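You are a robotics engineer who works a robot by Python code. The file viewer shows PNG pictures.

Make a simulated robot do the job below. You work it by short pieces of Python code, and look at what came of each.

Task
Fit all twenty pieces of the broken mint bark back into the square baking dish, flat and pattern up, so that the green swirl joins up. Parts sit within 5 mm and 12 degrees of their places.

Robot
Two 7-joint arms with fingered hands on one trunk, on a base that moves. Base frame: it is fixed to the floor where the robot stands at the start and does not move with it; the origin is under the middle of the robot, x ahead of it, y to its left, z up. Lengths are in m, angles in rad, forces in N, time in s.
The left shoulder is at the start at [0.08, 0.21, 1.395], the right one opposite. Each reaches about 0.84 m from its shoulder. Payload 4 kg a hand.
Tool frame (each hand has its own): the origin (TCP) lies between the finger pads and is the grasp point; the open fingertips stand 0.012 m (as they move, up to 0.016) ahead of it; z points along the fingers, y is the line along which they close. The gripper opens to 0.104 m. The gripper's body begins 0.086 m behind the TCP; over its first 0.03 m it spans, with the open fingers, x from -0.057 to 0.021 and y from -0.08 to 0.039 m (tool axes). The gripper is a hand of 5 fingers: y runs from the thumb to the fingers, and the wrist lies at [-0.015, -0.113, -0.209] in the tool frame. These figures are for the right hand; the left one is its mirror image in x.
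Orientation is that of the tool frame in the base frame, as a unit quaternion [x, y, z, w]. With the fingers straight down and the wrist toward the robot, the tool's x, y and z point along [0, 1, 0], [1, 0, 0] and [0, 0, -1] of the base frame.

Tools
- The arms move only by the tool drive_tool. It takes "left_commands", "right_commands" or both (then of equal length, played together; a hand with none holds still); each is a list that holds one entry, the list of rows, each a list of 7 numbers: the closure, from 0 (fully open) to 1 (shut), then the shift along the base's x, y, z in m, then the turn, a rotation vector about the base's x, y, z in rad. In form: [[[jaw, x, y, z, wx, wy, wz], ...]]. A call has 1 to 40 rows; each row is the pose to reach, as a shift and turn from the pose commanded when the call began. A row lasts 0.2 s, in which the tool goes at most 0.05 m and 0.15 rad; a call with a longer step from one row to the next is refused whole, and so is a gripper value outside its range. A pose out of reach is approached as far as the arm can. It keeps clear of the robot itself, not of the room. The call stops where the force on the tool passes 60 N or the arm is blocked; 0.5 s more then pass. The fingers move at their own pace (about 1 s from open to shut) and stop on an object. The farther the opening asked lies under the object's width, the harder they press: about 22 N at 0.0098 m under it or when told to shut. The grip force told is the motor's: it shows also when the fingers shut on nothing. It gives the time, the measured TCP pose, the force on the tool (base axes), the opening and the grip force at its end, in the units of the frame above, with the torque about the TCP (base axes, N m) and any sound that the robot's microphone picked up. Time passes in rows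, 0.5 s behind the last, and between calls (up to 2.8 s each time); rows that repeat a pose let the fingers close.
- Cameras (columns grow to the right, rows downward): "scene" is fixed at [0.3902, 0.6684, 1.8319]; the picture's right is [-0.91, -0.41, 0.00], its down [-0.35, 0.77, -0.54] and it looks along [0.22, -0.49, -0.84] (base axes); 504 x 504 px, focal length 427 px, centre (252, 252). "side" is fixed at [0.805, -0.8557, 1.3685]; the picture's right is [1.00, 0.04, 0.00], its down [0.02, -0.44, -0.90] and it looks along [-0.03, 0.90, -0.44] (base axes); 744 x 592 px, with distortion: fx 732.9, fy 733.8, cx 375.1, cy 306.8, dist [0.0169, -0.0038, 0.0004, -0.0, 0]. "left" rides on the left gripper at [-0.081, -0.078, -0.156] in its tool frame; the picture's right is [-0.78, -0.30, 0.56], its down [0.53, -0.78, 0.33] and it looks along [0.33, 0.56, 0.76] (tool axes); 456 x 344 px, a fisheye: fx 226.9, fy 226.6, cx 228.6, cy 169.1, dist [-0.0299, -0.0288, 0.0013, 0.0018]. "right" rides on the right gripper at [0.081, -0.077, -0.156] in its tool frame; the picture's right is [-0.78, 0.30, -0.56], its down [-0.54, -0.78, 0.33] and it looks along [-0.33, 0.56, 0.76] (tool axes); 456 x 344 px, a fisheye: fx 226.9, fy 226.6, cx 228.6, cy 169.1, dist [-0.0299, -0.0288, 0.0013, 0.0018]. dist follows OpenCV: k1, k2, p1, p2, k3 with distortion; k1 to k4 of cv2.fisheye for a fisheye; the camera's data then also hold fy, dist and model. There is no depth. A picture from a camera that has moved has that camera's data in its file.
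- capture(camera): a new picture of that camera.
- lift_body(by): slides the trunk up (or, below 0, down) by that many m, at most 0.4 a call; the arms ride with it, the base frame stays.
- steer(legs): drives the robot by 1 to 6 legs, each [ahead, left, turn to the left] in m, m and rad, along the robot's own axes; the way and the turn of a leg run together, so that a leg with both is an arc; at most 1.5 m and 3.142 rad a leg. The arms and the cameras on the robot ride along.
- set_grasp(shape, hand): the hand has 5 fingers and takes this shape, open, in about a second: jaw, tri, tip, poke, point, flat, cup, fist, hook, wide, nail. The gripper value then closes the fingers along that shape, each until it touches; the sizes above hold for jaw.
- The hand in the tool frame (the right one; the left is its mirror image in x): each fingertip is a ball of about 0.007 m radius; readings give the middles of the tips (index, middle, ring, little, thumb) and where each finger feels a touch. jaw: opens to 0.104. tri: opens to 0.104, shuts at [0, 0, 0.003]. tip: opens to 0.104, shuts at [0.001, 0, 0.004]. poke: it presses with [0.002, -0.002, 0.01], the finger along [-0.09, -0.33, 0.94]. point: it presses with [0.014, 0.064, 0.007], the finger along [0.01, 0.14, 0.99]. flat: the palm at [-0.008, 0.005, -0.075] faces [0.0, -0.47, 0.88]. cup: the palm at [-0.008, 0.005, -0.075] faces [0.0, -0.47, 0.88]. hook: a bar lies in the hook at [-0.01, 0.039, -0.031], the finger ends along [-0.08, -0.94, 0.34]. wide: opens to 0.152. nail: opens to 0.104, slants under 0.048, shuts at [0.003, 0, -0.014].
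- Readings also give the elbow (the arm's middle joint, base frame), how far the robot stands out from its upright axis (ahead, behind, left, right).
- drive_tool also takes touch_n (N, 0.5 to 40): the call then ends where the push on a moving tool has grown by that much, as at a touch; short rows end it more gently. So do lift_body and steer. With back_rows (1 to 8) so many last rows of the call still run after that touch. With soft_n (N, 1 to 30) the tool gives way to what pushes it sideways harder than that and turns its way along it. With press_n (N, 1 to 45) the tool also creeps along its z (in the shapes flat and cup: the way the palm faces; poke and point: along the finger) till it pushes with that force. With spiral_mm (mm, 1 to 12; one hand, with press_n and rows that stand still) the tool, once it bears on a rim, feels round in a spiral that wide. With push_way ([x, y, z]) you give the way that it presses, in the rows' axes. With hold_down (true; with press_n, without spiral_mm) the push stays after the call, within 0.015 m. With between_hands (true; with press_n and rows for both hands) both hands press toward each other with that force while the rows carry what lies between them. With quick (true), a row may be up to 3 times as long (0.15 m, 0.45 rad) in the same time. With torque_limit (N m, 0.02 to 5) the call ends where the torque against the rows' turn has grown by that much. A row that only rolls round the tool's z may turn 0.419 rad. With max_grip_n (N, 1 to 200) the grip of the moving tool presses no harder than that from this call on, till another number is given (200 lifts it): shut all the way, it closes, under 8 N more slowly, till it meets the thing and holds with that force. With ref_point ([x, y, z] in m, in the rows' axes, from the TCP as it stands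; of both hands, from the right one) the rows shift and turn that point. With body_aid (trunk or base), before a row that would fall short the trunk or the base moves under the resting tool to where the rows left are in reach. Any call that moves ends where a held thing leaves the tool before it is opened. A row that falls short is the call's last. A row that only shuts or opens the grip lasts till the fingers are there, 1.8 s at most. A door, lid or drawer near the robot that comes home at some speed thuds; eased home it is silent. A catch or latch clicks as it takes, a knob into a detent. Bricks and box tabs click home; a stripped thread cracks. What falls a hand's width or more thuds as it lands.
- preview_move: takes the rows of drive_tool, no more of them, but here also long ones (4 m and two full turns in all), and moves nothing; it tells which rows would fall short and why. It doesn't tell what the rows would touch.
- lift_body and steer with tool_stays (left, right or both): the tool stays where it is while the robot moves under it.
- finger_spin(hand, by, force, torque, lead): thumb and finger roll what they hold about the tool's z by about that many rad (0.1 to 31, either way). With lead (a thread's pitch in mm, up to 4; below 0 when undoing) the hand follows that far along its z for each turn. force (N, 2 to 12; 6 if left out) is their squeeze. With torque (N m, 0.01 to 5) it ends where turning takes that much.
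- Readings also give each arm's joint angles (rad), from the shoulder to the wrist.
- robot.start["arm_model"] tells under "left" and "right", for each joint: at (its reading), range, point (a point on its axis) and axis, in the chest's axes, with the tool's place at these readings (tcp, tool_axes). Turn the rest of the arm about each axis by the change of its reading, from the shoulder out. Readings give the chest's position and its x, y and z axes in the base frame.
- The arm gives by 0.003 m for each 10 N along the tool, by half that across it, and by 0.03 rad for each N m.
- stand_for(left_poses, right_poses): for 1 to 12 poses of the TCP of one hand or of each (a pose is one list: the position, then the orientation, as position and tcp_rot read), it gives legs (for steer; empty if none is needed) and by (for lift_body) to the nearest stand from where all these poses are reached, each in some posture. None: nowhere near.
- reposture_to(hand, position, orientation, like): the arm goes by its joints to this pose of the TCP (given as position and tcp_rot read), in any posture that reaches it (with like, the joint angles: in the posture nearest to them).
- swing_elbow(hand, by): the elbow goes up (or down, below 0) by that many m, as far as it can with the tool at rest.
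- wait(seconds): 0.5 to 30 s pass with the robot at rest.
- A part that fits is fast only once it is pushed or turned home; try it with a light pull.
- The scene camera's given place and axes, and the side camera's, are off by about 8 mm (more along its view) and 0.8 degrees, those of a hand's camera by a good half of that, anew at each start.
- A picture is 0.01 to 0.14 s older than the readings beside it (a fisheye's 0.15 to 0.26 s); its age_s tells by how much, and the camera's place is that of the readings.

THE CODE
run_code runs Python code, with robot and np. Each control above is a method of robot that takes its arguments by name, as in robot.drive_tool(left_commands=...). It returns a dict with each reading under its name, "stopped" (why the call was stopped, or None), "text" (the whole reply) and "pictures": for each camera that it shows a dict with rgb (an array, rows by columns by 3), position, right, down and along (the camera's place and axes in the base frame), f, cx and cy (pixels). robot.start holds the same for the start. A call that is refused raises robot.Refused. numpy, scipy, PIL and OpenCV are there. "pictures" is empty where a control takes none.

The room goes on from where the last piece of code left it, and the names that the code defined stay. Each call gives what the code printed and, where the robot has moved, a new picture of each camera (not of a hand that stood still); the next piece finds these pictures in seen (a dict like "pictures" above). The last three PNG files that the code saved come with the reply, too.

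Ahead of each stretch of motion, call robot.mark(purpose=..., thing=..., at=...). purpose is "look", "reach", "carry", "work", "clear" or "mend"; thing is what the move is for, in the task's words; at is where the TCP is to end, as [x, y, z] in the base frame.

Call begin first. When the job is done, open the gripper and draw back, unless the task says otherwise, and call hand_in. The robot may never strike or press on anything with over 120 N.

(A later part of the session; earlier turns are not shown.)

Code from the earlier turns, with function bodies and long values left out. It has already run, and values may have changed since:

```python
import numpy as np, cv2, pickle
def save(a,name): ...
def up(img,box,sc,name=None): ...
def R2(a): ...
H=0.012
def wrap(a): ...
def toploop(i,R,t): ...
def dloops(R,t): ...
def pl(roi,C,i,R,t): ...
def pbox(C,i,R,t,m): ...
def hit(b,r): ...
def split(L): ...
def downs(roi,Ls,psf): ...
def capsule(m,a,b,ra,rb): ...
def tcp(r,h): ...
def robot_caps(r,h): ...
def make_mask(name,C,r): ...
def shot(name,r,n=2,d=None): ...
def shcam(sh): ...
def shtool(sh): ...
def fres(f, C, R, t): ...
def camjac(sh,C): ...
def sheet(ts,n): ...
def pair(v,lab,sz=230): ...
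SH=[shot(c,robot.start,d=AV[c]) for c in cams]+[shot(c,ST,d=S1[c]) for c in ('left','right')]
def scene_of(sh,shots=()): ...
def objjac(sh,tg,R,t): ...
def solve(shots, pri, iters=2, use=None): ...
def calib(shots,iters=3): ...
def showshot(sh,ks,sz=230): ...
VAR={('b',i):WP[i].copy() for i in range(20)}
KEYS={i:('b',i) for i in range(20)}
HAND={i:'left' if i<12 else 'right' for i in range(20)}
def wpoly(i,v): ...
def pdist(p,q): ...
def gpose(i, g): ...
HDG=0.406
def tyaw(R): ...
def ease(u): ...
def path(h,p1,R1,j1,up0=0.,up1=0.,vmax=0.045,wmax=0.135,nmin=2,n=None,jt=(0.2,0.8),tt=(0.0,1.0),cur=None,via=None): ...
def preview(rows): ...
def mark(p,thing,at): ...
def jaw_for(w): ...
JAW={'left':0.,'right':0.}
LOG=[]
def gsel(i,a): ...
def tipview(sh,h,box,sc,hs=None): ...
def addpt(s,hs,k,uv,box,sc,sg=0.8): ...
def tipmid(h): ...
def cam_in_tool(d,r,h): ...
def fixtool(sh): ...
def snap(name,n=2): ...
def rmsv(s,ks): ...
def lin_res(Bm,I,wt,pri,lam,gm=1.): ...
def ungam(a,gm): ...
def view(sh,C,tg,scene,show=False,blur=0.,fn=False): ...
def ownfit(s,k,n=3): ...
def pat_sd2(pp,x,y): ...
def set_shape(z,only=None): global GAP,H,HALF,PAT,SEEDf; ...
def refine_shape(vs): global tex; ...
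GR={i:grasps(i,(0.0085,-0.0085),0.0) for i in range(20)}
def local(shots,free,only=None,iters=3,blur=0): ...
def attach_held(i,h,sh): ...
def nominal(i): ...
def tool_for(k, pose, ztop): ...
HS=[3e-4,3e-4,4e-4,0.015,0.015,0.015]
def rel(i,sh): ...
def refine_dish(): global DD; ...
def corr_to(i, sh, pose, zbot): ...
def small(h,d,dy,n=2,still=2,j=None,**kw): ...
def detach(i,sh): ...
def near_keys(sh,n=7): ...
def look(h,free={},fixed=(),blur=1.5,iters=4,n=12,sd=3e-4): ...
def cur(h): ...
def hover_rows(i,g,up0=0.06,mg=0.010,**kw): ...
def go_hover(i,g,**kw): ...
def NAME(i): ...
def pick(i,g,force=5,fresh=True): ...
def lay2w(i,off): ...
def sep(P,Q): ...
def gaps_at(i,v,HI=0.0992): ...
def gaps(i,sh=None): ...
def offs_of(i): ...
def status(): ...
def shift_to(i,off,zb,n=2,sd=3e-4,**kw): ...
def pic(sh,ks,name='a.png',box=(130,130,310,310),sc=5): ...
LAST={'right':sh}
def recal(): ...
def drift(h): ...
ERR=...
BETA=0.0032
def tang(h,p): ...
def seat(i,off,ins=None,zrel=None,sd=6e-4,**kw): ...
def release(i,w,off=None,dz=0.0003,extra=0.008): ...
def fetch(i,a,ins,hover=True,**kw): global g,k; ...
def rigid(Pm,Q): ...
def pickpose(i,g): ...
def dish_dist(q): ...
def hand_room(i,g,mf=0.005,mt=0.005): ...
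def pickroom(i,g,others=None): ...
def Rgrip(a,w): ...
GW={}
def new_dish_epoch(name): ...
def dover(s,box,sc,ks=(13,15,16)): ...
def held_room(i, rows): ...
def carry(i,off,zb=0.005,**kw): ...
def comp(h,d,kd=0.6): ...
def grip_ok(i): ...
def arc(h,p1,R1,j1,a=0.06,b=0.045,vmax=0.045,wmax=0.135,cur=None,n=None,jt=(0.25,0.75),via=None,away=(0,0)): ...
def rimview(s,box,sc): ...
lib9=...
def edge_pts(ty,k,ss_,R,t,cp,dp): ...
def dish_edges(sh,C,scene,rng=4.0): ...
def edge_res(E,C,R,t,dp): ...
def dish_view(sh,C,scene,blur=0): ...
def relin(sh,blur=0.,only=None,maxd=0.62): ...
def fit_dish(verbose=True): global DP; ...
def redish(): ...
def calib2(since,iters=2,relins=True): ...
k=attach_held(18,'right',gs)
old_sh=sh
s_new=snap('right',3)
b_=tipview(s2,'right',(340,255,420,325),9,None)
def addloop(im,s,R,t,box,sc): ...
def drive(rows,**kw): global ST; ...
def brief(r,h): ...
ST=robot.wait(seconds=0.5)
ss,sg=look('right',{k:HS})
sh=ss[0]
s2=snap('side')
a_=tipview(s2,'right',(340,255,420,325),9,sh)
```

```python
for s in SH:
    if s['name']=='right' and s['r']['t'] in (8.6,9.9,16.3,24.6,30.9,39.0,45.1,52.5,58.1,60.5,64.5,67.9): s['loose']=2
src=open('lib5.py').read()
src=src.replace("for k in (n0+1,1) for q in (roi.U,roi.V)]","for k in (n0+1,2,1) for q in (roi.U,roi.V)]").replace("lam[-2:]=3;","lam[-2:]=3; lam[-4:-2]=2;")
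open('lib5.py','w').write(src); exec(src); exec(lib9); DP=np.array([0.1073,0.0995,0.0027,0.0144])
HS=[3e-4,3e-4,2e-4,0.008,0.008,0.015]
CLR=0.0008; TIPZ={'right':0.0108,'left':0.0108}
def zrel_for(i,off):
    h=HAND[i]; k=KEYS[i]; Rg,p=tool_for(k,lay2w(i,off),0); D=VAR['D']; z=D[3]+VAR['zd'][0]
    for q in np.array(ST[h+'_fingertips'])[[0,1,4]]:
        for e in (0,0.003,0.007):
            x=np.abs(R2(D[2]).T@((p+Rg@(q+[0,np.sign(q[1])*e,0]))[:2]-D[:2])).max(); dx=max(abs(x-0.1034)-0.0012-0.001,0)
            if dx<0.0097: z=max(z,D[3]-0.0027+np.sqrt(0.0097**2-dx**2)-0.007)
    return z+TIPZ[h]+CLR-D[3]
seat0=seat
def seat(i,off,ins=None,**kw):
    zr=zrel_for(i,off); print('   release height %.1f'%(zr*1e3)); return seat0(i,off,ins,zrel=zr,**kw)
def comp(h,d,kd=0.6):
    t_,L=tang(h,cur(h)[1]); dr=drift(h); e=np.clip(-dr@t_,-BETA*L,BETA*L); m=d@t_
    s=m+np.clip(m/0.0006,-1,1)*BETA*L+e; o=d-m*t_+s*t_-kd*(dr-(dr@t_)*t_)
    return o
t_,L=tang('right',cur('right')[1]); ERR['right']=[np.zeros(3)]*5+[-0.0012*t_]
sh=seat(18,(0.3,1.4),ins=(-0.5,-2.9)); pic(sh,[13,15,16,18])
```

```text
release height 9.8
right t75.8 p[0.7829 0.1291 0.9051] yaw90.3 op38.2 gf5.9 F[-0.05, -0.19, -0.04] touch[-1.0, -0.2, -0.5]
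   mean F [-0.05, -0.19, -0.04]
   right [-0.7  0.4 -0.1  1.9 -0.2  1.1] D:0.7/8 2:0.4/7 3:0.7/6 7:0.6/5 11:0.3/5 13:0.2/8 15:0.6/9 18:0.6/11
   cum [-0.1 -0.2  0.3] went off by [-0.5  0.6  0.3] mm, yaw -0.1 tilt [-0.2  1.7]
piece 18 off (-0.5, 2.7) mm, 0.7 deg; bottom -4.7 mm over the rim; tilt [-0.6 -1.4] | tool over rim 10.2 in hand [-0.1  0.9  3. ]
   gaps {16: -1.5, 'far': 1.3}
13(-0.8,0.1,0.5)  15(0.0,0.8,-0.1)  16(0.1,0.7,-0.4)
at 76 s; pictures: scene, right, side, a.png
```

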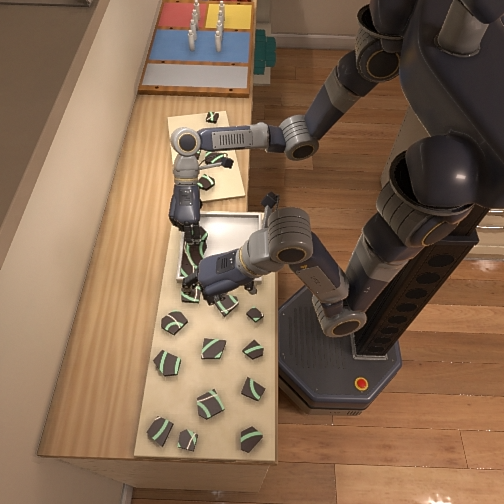

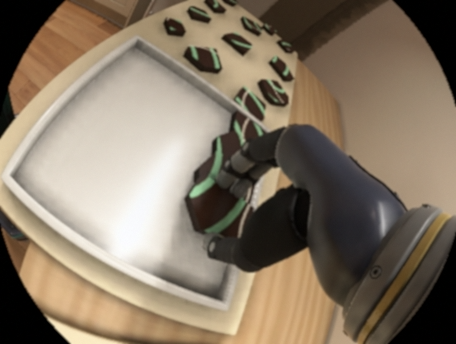

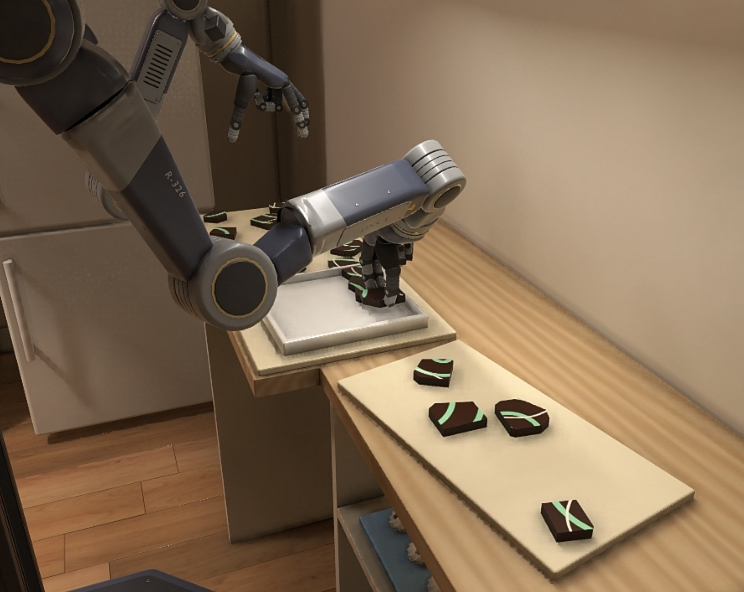

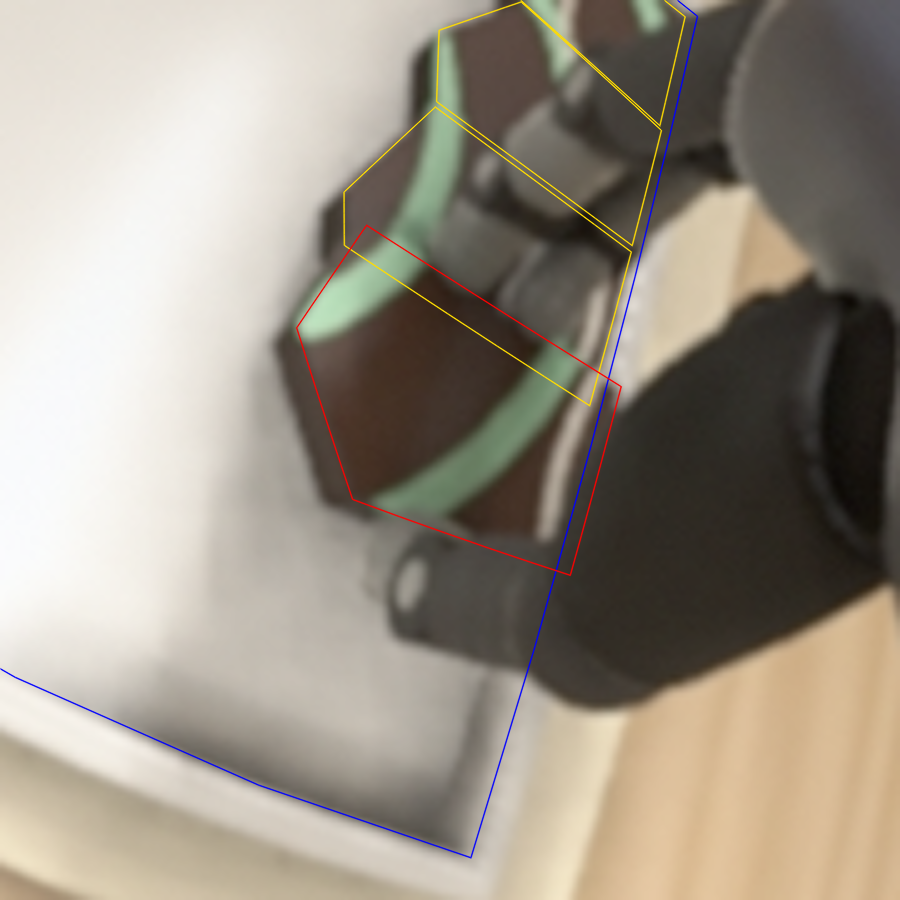

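```python
sh=release(18,GW[18],off=(0.1,1.7,0),dz=0.0); pic(sh,[13,15,16,18])
```

```text
right t78.0 p[0.7851 0.1274 0.9052] yaw89.9 op49.7 gf0.2 F[-0.04, 0.14, 0.06] touchNone
   right [-0.4 -1.5 -0.9  0.   2.  -0.9] D:0.5/8 2:0.4/7 3:0.6/7 7:0.6/5 11:0.5/6 13:0.4/6 15:0.6/8 16:0.4/13 18:0.4/12
   cum [-0.3  0.3  0.9] went off by [-0.2  0.6  0.7] mm, yaw 0.2 tilt [-0.2  1.7]
   settled by (tool x,y) [ 0.8 -0.2] -0.9 deg
13(-0.8,0.0,-0.6)  15(0.0,0.9,-0.2)  16(0.2,0.8,-2.1)  18(-0.3,0.6,-0.6)
   gaps {16: 0.7, 'far': 1.2}
at 78 s; pictures: scene, right, side, a.png
```

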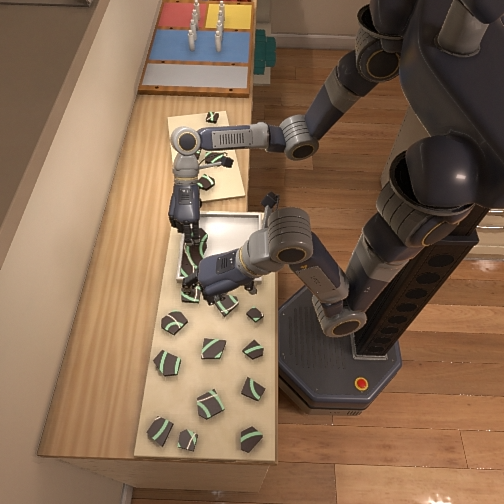

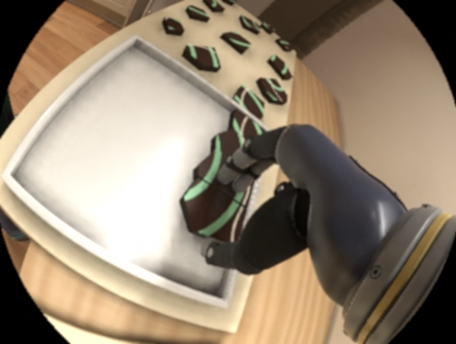

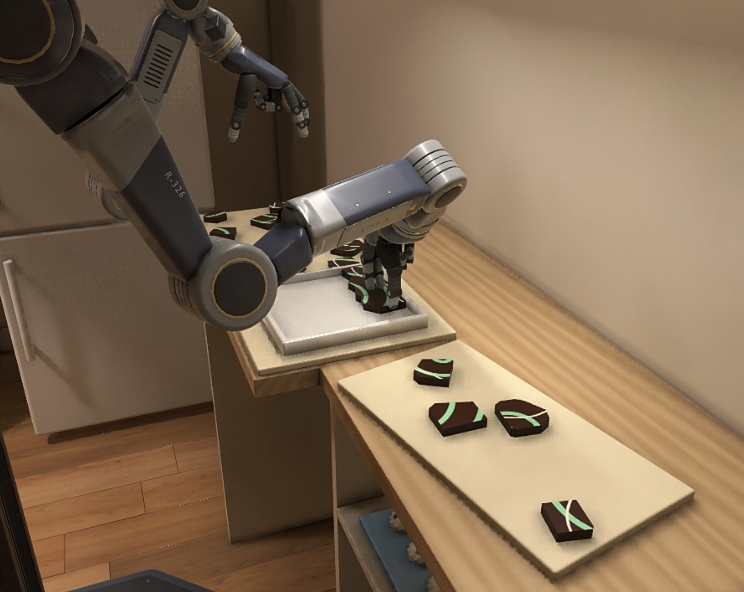

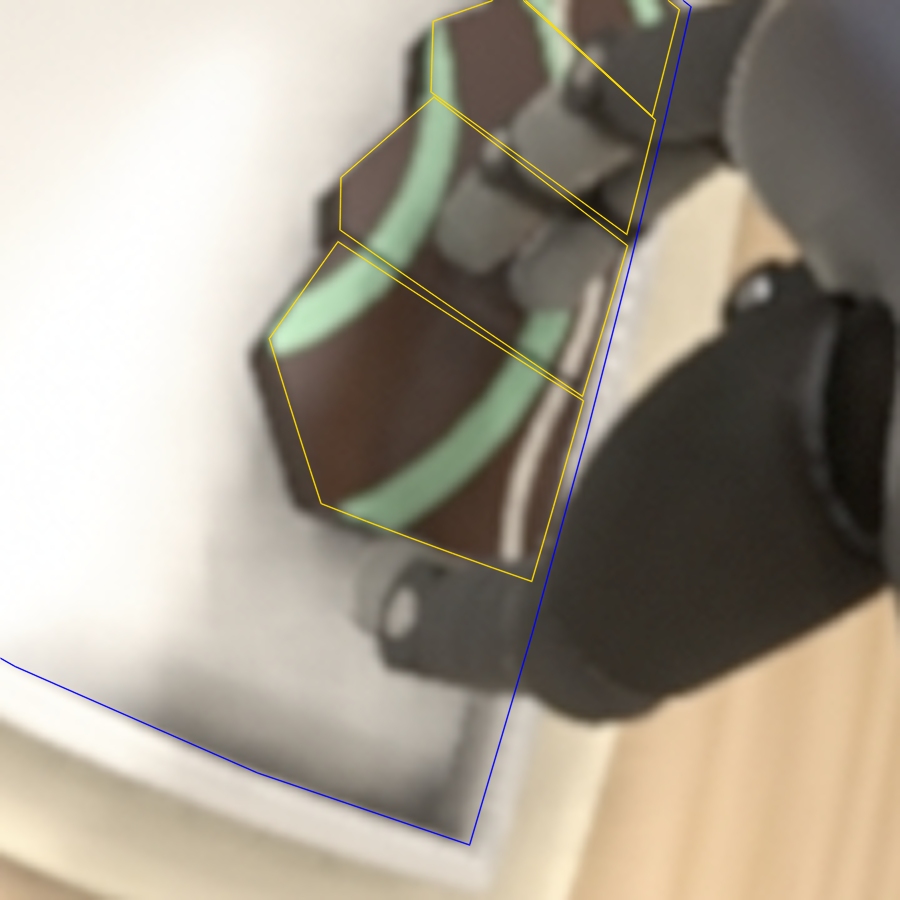

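```python
def hover_rows(i,g,mg=0.010,yo=-0.0016,zh=0.018,n=None,direct=False,**kw):
    h=HAND[i]; c,a,w=pickpose(i,g); Rg=Rgrip(a,w); p=np.r_[c,VAR['zb'][0]+zh]-Rg@np.array([0,yo,0]); j=jaw_for(w+mg-0.002)
    if direct: return path(h,p,Rg,j,up1=0.05,cur=cur(h),n=n,vmax=0.035,**kw),p
    a_=dict(a=0.04,b=0.05); a_.update(kw)
    return arc(h,p,Rg,j,cur=cur(h),n=n,**a_),p
def go_hover(i,g,why='reach',also=None,**kw):
    h=HAND[i]; rows,p=hover_rows(i,g,**kw); R_={h:rows}
    if also:
        j,gj,kj=also; r2,_=hover_rows(j,gj,**kj); n=max(len(rows),len(r2))
        R_={h:hover_rows(i,g,n=n,**kw)[0],HAND[j]:hover_rows(j,gj,n=n,**kj)[0]}
    tx=preview(R_)
    if 'short' in tx or 'every row' not in tx: print(tx); return False
    mark(why,NAME(i),p-[0,0,0.016]); r=drive(R_); return not r['stopped']
ZIN=0.0018
for j,a_ in ((14,350),(6,358)): g_=gsel(j,a_); print(j,np.round(g_,3),np.degrees(wrap(pickpose(j,g_)[1]-HDG)),pickroom(j,g_))
i=6; g=gsel(6,358); g14=gsel(14,350)
if go_hover(6,g,direct=True,also=(14,g14,{})):
    look('right',{KEYS[14]:[5e-4,5e-4,0.02]})
    ss,sg=look('left',{KEYS[6]:[5e-4,5e-4,0.02]},fixed=('side','scene'),blur=2,iters=5); sl=ss[0]
    save(tipview(sl,'left',(146,130,326,310),5,sl),'a.png'); ss[1]['mask'][:]=True; u=shcam(ss[1]).proj(shtool(sl)[1]).astype(int); bx=(u[0]-45,u[1]-45,u[0]+45,u[1]+30); print(bx); save(tipview(ss[1],'left',bx,11,sl),'b.png')
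```

```text
14 [ 2.371e+00  3.520e+02 -1.000e-03  5.600e-02  2.278e+00 -1.936e+00
  3.000e-03  6.000e+00  2.000e+00] 84.60257312452518 [187.6  27.7 277.2]
6 [ 1.4110e+00  3.5800e+02  0.0000e+00  4.7000e-02 -2.0000e+00 -1.1186e+01
  1.3000e-02  2.0000e+00  0.0000e+00] -5.911194222063455 [151.8  32.3  24.9]
left t81.8 p[0.5984 0.3843 0.901 ] yaw-5.7 op55.2 gf0.0 F[-0.18, 0.04, 0.06] touchNone
right t81.8 p[ 0.9472 -0.1519  0.9046] yaw84.6 op63.8 gf0.1 F[0.01, 0.09, 0.01] touchNone
   right [-0.6  0.6  0.3 -1.4  1.3  0.9] 12:0.4/10 14:1.0/21 17:0.5/9 19:1.3/9
   cum [-1.4 -0.1  2.4] went off by [-1.3 -0.4  1.8] mm, yaw 0.0 tilt [0.2 0.8]
   left [-0.4 -0.9  1.3 -2.7 -0.  -1. ] D:1.7/8 2:0.2/9 3:0.6/14 5:0.9/6 6:0.2/7 7:0.5/9 9:0.7/10 10:0.8/6 11:1.1/9 13:0.3/9
   side [0. 0. 0. 0. 0. 0.] 
   scene [0. 0. 0. 0. 0. 0.] D:2.2/8 0:0.2/12 1:0.3/11 2:0.3/11 3:0.2/15 4:0.2/9 5:0.2/6 9:0.3/10 13:0.3/15
(np.int64(239), np.int64(185), np.int64(329), np.int64(260))
at 82 s; pictures: scene, right, left, side, a.png, b.png
```

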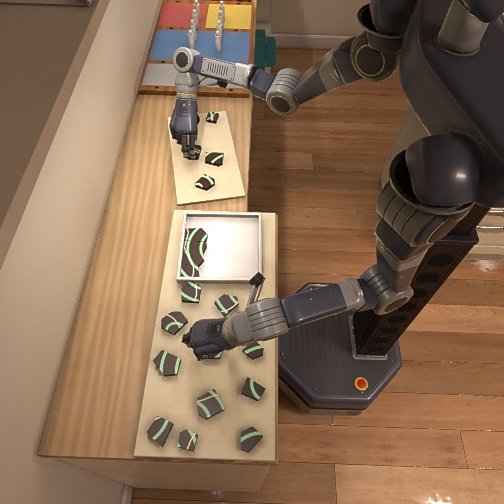

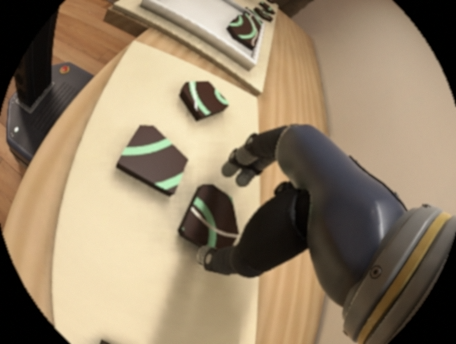

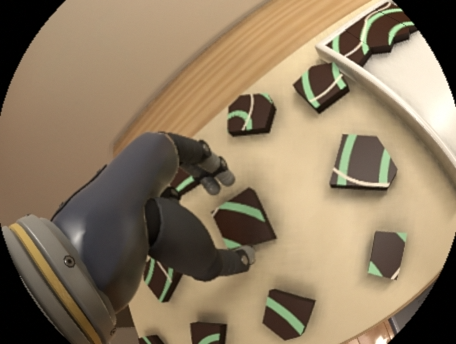

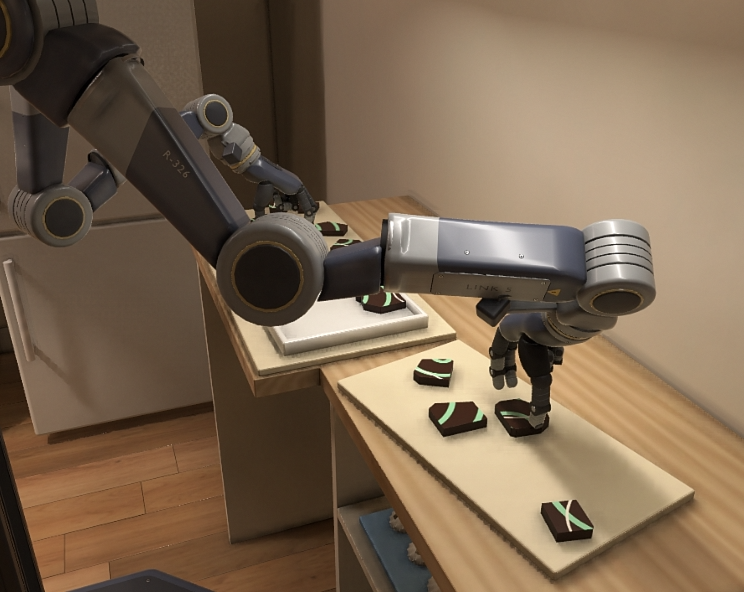

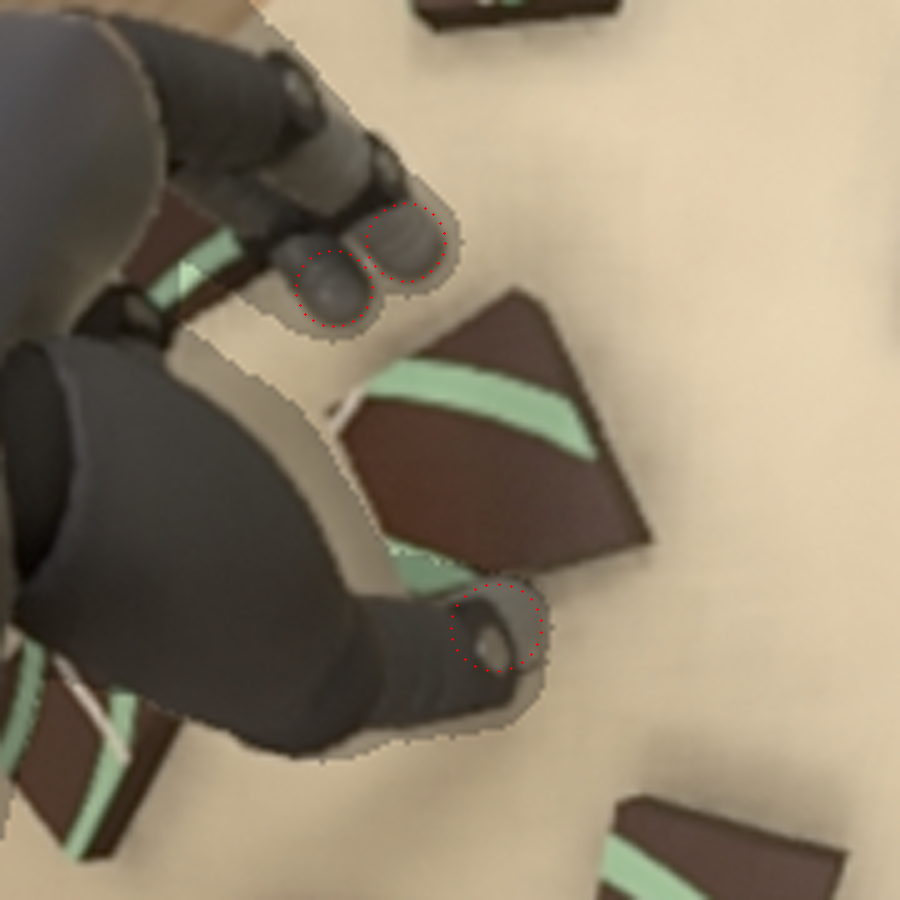

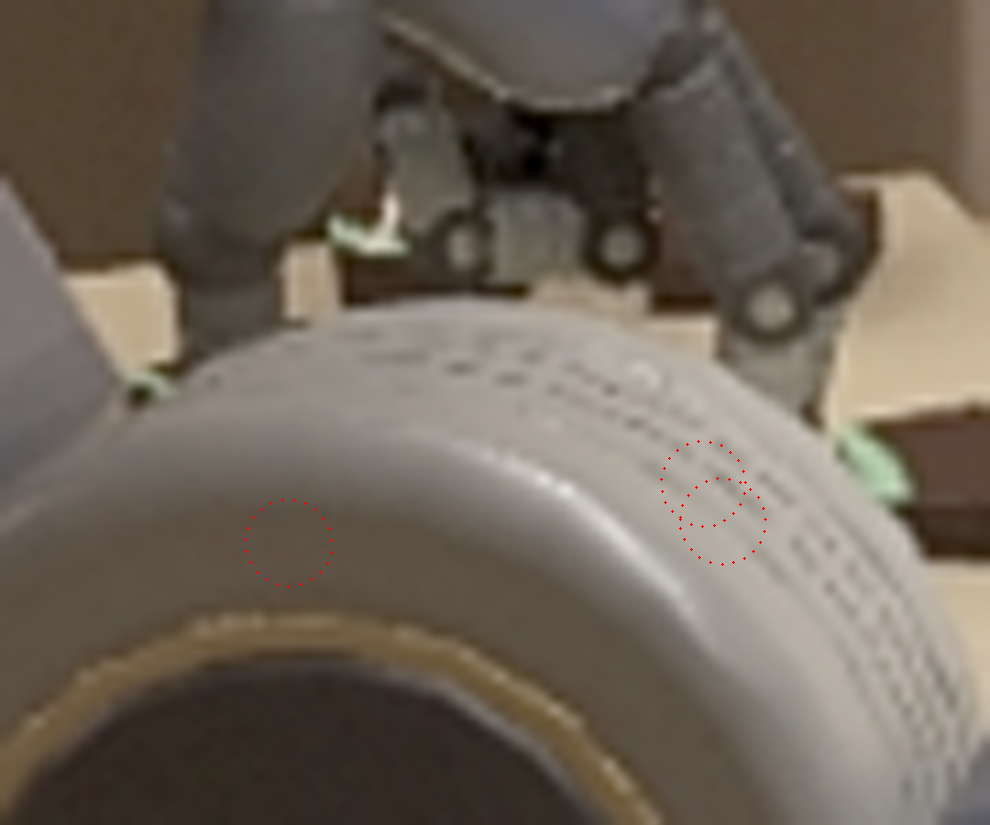

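```python
for k_,u in ((0,(407,242)),(1,(334,288)),(4,(500,625))): addpt(sl,sl,k_,u,(146,130),5,0.9)
rec=calib2(78.0,2); print(sl['dl'].round(4))
ERR['left']=[np.zeros(3)]; ERR['right']=[np.zeros(3)]
h='left'; k=pick(6,g,fresh=False,zin=0.0015); print(grip_ok(6),ST['left_touch'],ST['left_fingertips']); pic(LAST[h],[6],box=(146,130,326,310))
```

```text
chi 0.44 zb 0.8837 zd -0.0021 D [0.7075 0.1279 0.4213 0.8937] D0 [0.7083 0.1244 0.3994 0.8935] {'right': [2.1, 1.7, 4.7, 1.9, -0.1, -1.3], 'left': [-0.4, -3.9, 6.2, -0.9, 5.6, -0.8]}
13(-0.6,0.4,0.2)  15(0.2,1.0,-0.2)  16(0.4,1.6,-1.3)  18(-0.1,1.0,-0.7)
[-0.0001 -0.0006  0.001  -0.0021 -0.0001 -0.0008]
   pick shift [  0.2   3.9 -17. ] [ 0.1 -0.1  0.1] w 47.0
left t84.2 p[0.5976 0.3902 0.8844] yaw-5.7 op42.9 gf6.0 F[-0.03, -0.04, 0.54] touch[-0.2, -1.0, 0.0]
   left [-0.2 -0.4  0.5 -2.2  0.9 -0.7] D:1.7/8 2:0.3/10 3:0.6/15 5:1.1/7 6:1.0/9 7:0.4/9 8:0.6/4 9:0.5/8 10:0.8/6 11:1.0/10
   cum [-0.2  0.5 -0. ] went off by [-0.5  0.9 -0.1] mm, yaw -0.0 tilt [ 1.3 -0.1]
   piece moved [ 0.3 -0.1 -1.4]
in hand [-2.1 -0.4  1.4]
   touch under the tips [-0.2 -1.   0. ]
True [[-0.0089, 0.0225, 0.0041], [0.0075, 0.0217, 0.0028], None, None, [-0.0021, -0.0236, 0.0031]] [[-0.0086, 0.0279, 0.0043], [0.0082, 0.0268, 0.0038], [0.0244, -0.0081, -0.0601], [0.0347, -0.0074, -0.067], [0.0011, -0.0287, 0.0031]]
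at 84 s; pictures: scene, left, side, a.png
```

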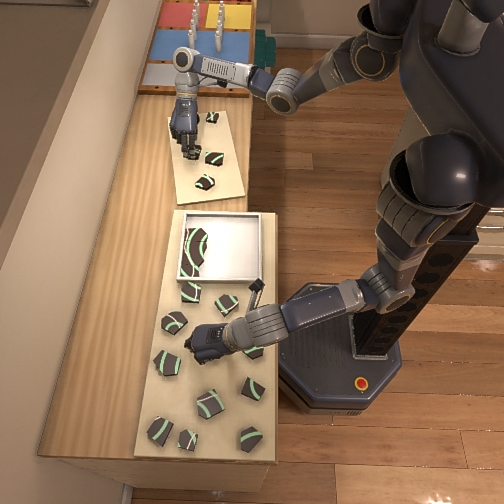

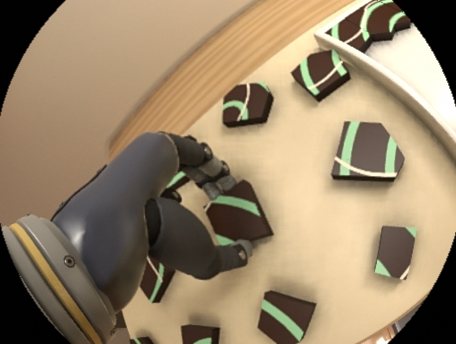

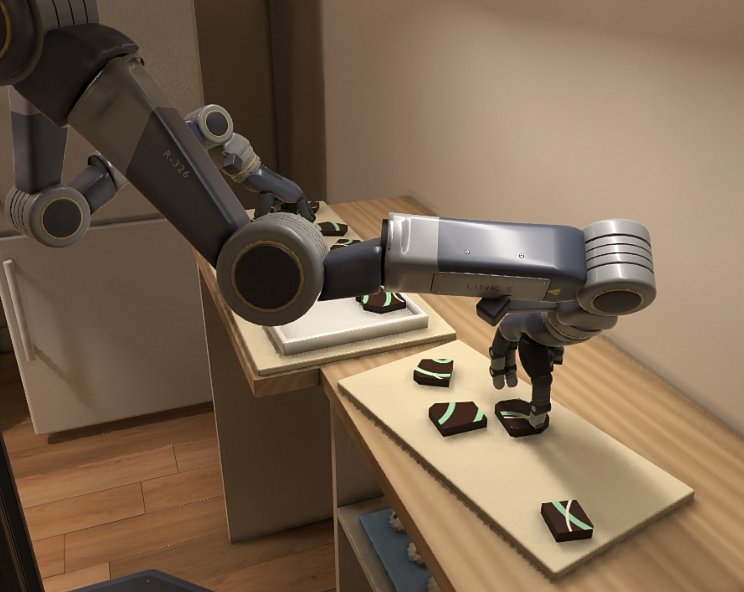

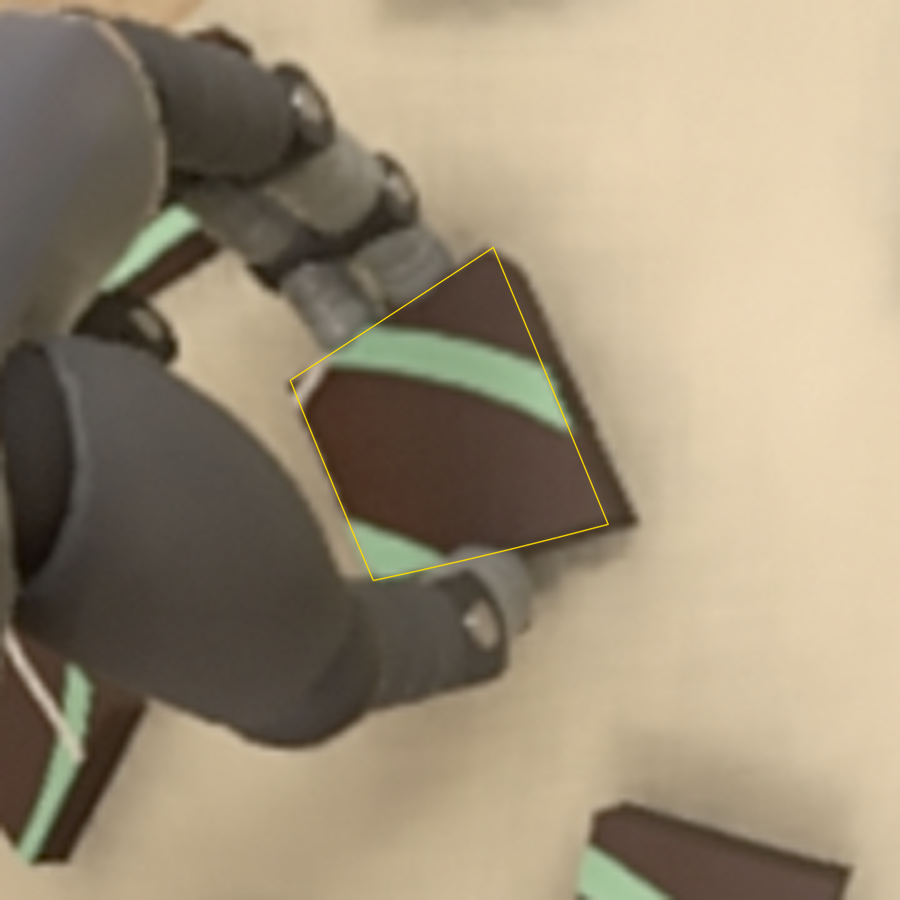

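```python
LB=(146,130,326,310)
def placed(): return [j for j in range(20) if KEYS[j][0]!='b']
sh=carry(6,(-0.8,0.5),zb=0.003)
if sh: pic(sh,placed(),box=LB); status()
```

```text
rows 13 room on the way 8.9 mm
left t87.8 p[0.8044 0.0915 0.9104] yaw0.6 op42.5 gf6.8 F[0.22, 0.07, -0.21] touch[-0.6, -1.0, -0.1]
   left [-1.4  0.3 -0.3  2.3  1.3 -1. ] D:0.2/8 6:0.5/6 12:0.4/8 15:0.7/6
   cum [-0.8  0.9 -0.5] went off by [-0.9  0.9 -0.7] mm, yaw 0.1 tilt [ 0.9 -0.1]
piece 6 off (-2.1, 1.0) mm, 1.8 deg; bottom 2.1 mm over the rim; tilt [-0.   0.4] in hand [-2.6 -0.7  1.6]
   gaps {18: 0.1, 'far': 2.5, 'right': 1.1}
13(-0.6,0.4,0.2)  15(0.3,0.9,0.1)  16(0.4,1.6,-1.3)  18(-0.1,1.0,-0.7)
at 88 s; pictures: scene, left, side, a.png
```

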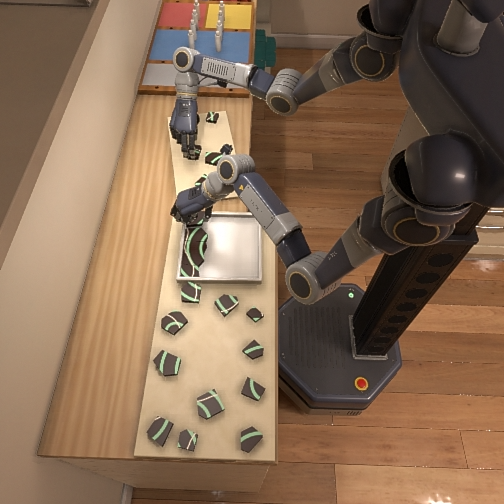

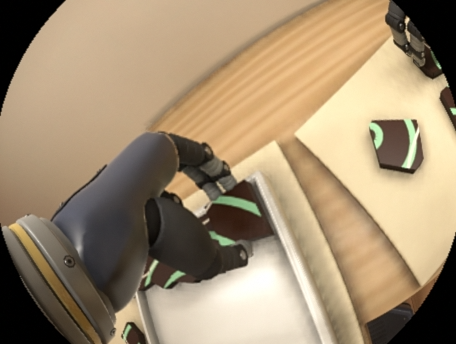

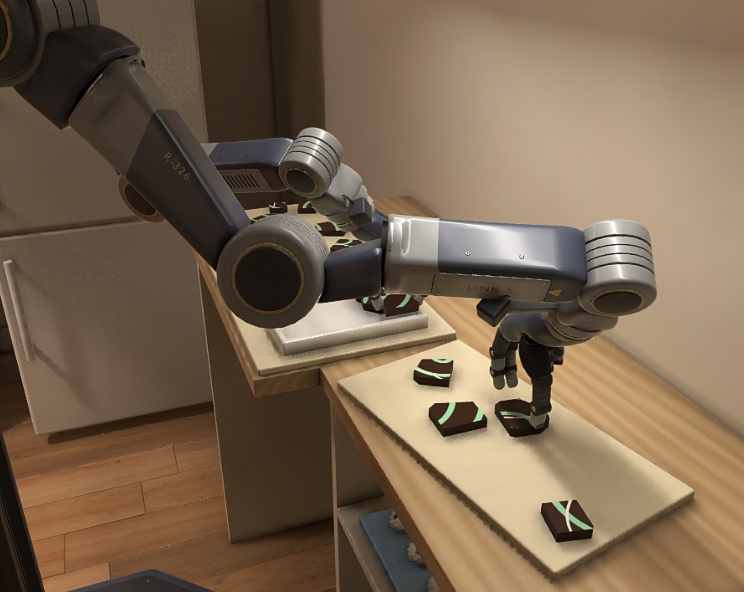

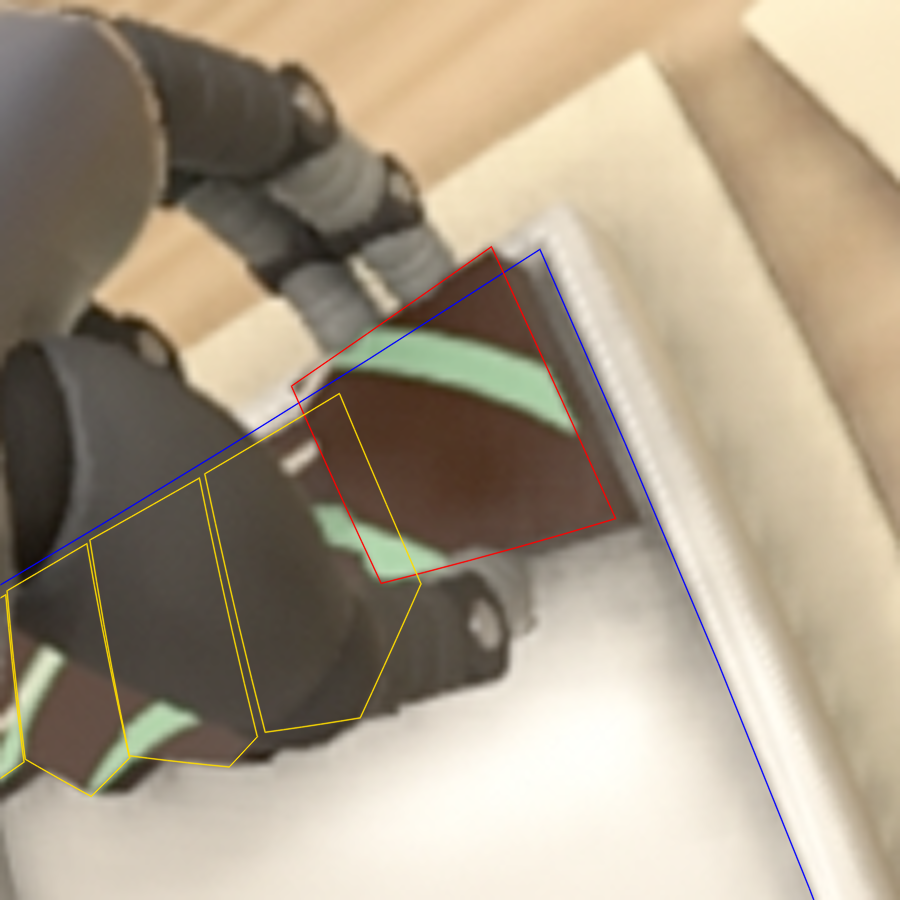

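```python
from scipy.optimize import minimize
def best_off(i,pref,want=1.0,wp=0.12):
    def c(o):
        gs=gaps_at(i,lay2w(i,o),0.0994)
        return sum(max(want-s*1e3,0)**2 for s in gs.values())+wp*((o[0]-pref[0])**2+(o[1]-pref[1])**2+0.2*(o[2]-(pref[2] if len(pref)>2 else 0))**2)
    o=minimize(c,np.r_[pref[:2],0.],method='Nelder-Mead',options=dict(initial_simplex=np.r_[pref[:2],0.]+np.vstack([np.zeros(3),np.eye(3)*0.7]),xatol=0.03,fatol=1e-3)).x
    print('   aim',o.round(1),{j:round(float(s)*1e3,1) for j,s in gaps_at(i,lay2w(i,o),0.0994).items()}); return o
o=best_off(6,(0.3,0.0),1.3)
sh=seat(6,o,ins=o+[-0.5,0,0]); pic(sh,placed(),box=LB)
```

```text
aim [0.1 0.  0. ] {18: 1.9, 'far': 1.3, 'right': 1.3}
   release height 11.6
left t89.7 p[0.8076 0.0937 0.9061] yaw-1.5 op42.4 gf5.9 F[0.03, -0.2, 0.56] touch[-0.8, 0.6, 0.0]
   mean F [0.03, -0.2, 0.56]
   left [-1.  -0.1  0.7  1.   0.5 -1.4] D:0.3/8 6:0.5/8 12:0.5/8 15:0.7/6 16:0.2/8
   cum [ 0.3 -0.4 -0.5] went off by [ 1.1 -1.5 -0.1] mm, yaw -0.2 tilt [0.8 0.1]
piece 6 off (1.3, 0.0) mm, 0.2 deg; bottom -2.3 mm over the rim; tilt [-0.1  0.2] | tool over rim 11.2 in hand [-2.6 -0.8  1.7]
   gaps {18: 2.0, 'far': -0.3, 'right': 1.0}
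13(-0.6,0.4,0.2)  15(0.5,0.5,0.2)  16(0.7,1.7,-0.1)  18(-0.1,1.0,-0.7)
at 90 s; pictures: scene, left, side, a.png
```

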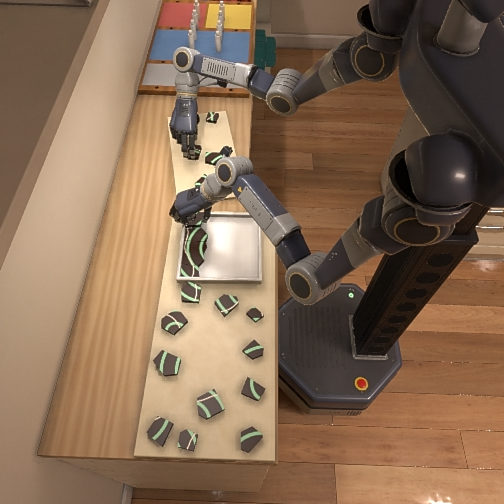

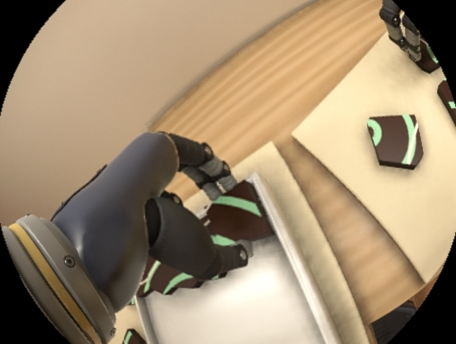

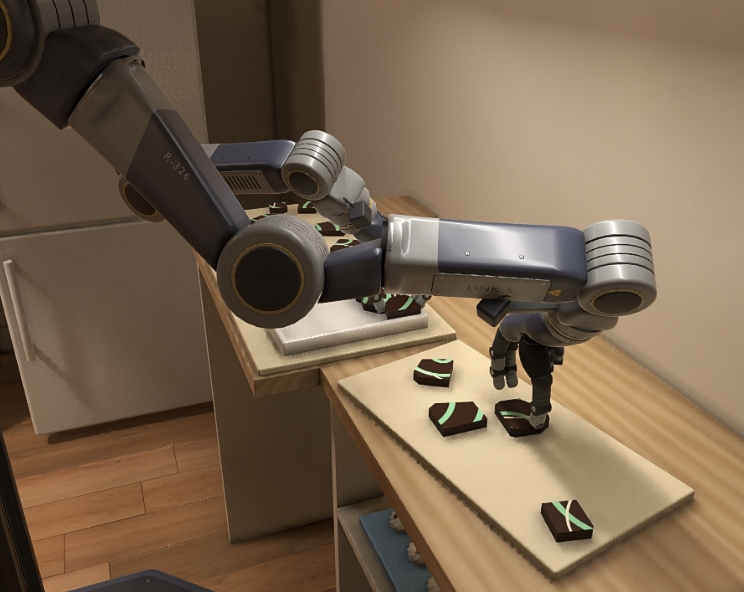

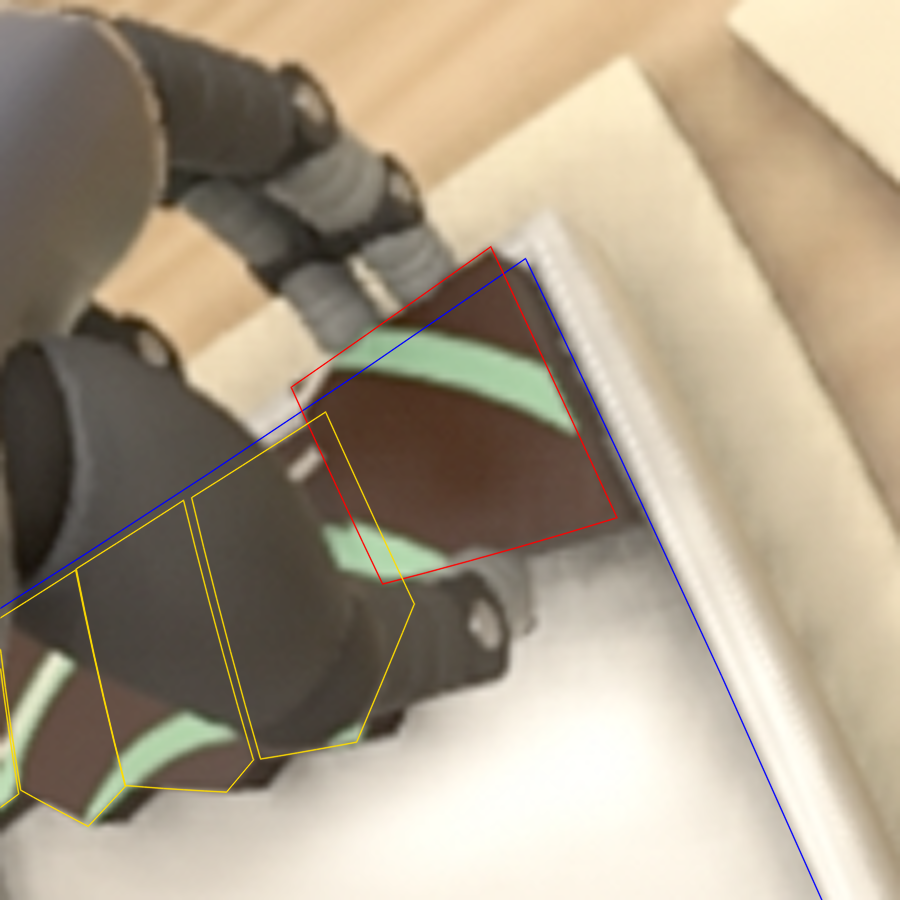

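```python
sh=release(6,GW[6],off=(0.5,0.1,0),dz=0.0003); pic(sh,placed(),box=LB)
```

```text
left t92.2 p[0.8072 0.0932 0.9065] yaw-1.5 op54.3 gf0.0 F[0.03, -0.03, -0.05] touchNone
   left [-0.   0.6 -0.6  1.   0.3 -1.7] D:0.1/8 6:0.2/9 12:0.4/8 15:0.8/6
   cum [ 0.1 -0.2 -0.1] went off by [-0.1  0.2  0.3] mm, yaw 0.2 tilt [0.9 0.1]
   settled by (tool x,y) [-0.6 -0.2] -0.2 deg
6(-0.5,-1.4,-0.0)  13(-0.6,0.4,0.2)  15(0.5,0.8,0.8)  16(0.7,1.7,-0.1)  18(-0.1,1.0,-0.7)
   gaps {18: 3.3, 'far': 1.6, 'right': -0.3}
at 92 s; pictures: scene, left, side, a.png
```

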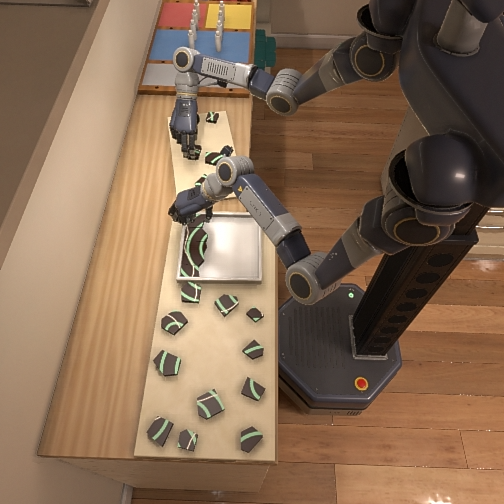

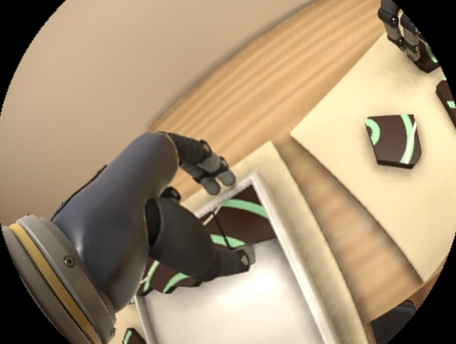

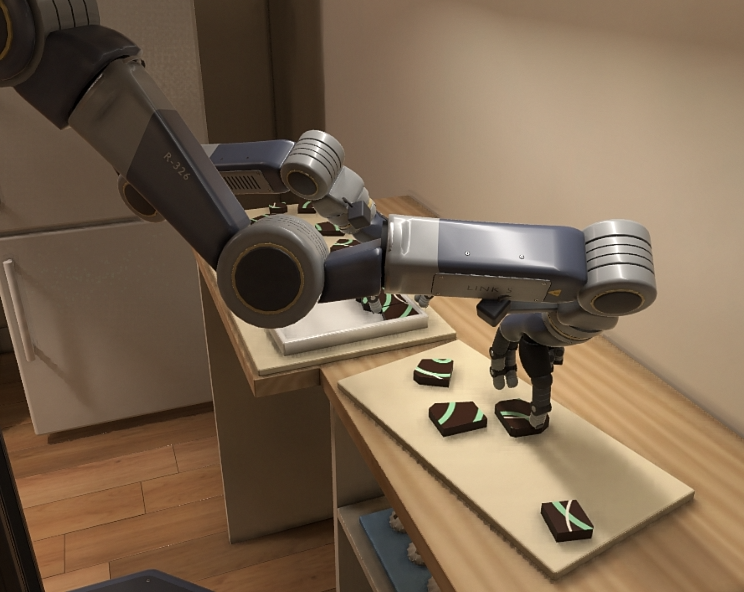

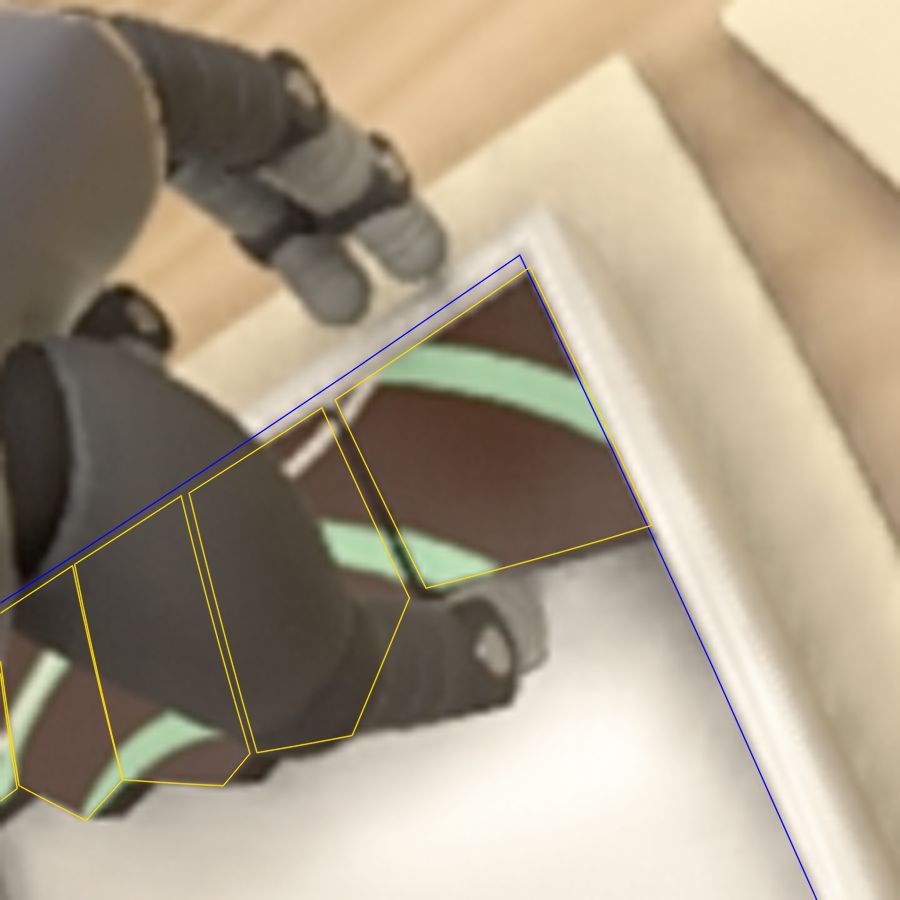

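```python
for j in (3,2,1,5,7,9,8,10,11,4,0,12,17,19):
    print(j,' | '.join('a%d o%d c%.1f w%d y%d>%d %s'%(g_[1],round(g_[2]*1e3),g_[0],g_[3]*1e3,np.degrees(wrap(pickpose(j,g_)[1]-HDG)),np.degrees(wrap(VAR['D'][2]+np.radians(g_[1])-HDG)),np.minimum(pickroom(j,g_),30).round().astype(int)) for g_ in GR[j][:5] if g_[0]<8))
```

```text
3 a182 o0 c0.7 w45 y179>-177 [22 14 21] | a8 o-3 c1.3 w45 y5>8 [19 27 22] | a256 o0 c2.6 w49 y-106>-103 [-14 -16  12] | a86 o0 c2.6 w49 y83>86 [ 11  20 -15]
2 a74 o0 c0.5 w47 y-46>74 [30 30 30] | a258 o0 c0.6 w47 y137>-101 [30 30 30] | a176 o-3 c3.7 w53 y55>176 [30 25 16] | a188 o3 c3.8 w53 y67>-171 [30 26 10] | a342 o3 c4.2 w53 y-138>-17 [30 17 30]
1 a186 o0 c4.6 w44 y-118>-173 [30 28 30] | a352 o0 c4.6 w44 y47>-7 [30 30 30] | a274 o2 c5.6 w59 y-30>-85 [30 30 30] | a108 o-3 c6.1 w58 y163>108 [30 30 30]
5 a0 o0 c0.0 w48 y120>0 [30 30 30] | a180 o0 c0.0 w48 y-59>-179 [30 30 30] | a86 o0 c3.4 w50 y-153>86 [27 30 29] | a254 o0 c3.4 w49 y14>-105 [30 28 27]
7 a10 o0 c0.1 w42 y136>10 [24 13 23] | a190 o-2 c0.5 w43 y-43>-169 [13 26 19] | a264 o-2 c3.6 w51 y30>-95 [30 30 30]
9 a80 o0 c0.9 w33 y-120>80 [30 30 30] | a268 o0 c0.9 w33 y67>-91 [30 30 30] | a352 o0 c1.1 w44 y151>-7 [30 30 30] | a180 o0 c1.1 w44 y-20>-179 [30 30 30]
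8 a190 o3 c3.2 w46 y-122>-169 [30 30 30] | a84 o-2 c3.8 w36 y131>84 [30 30 30] | a252 o3 c4.8 w36 y-60>-107 [30 30 30] | a320 o4 c6.6 w45 y7>-39 [30 30 30]
10 a184 o0 c0.2 w35 y-130>-175 [30 30 30] | a6 o2 c0.6 w35 y51>6 [30 27 30] | a266 o0 c3.7 w35 y-48>-93 [30 30 30] | a72 o-2 c4.6 w36 y117>72 [30 30 30]
11 a2 o0 c0.0 w25 y48>2 [30 30 30] | a180 o0 c0.1 w25 y-133>-179 [30 30 30] | a268 o0 c0.7 w32 y-45>-91 [19 12 30] | a86 o-2 c1.3 w32 y132>86 [30 30 16]
4 a88 o0 c0.2 w33 y76>88 [28 30 17] | a182 o0 c0.5 w34 y170>-177 [30 30  6] | a6 o-1 c0.7 w34 y-5>6 [ 4  8 30] | a262 o3 c1.6 w33 y-109>-97 [15 17 30]
0 a178 o0 c0.8 w39 y157>178 [ 8  2 30] | a352 o0 c0.8 w39 y-28>-7 [30 30  6] | a266 o0 c1.8 w43 y-114>-93 [30 30 30] | a76 o0 c1.8 w43 y55>76 [30 30 30]
12 a256 o0 c0.7 w43 y-36>-103 [30 30 30] | a72 o0 c0.7 w43 y139>72 [30 30 30] | a172 o0 c1.0 w46 y-120>172 [30 30 30] | a358 o0 c1.0 w46 y65>-1 [30 30 30]
17 a180 o0 c0.0 w54 y-1>-179 [ 1  6 30] | a0 o0 c0.0 w54 y178>0 [30 30  2] | a86 o0 c2.1 w44 y-95>86 [30 30 30] | a258 o0 c2.2 w44 y76>-101 [30 30 30]
19 a180 o0 c0.0 w35 y168>-179 [30 30 30] | a88 o0 c0.0 w40 y76>88 [30 30 30] | a268 o0 c0.0 w40 y-103>-91 [30 30 30] | a2 o0 c0.0 w35 y-9>2 [30 30 30]
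at 92 s; pictures: none, as the robot has not moved
```

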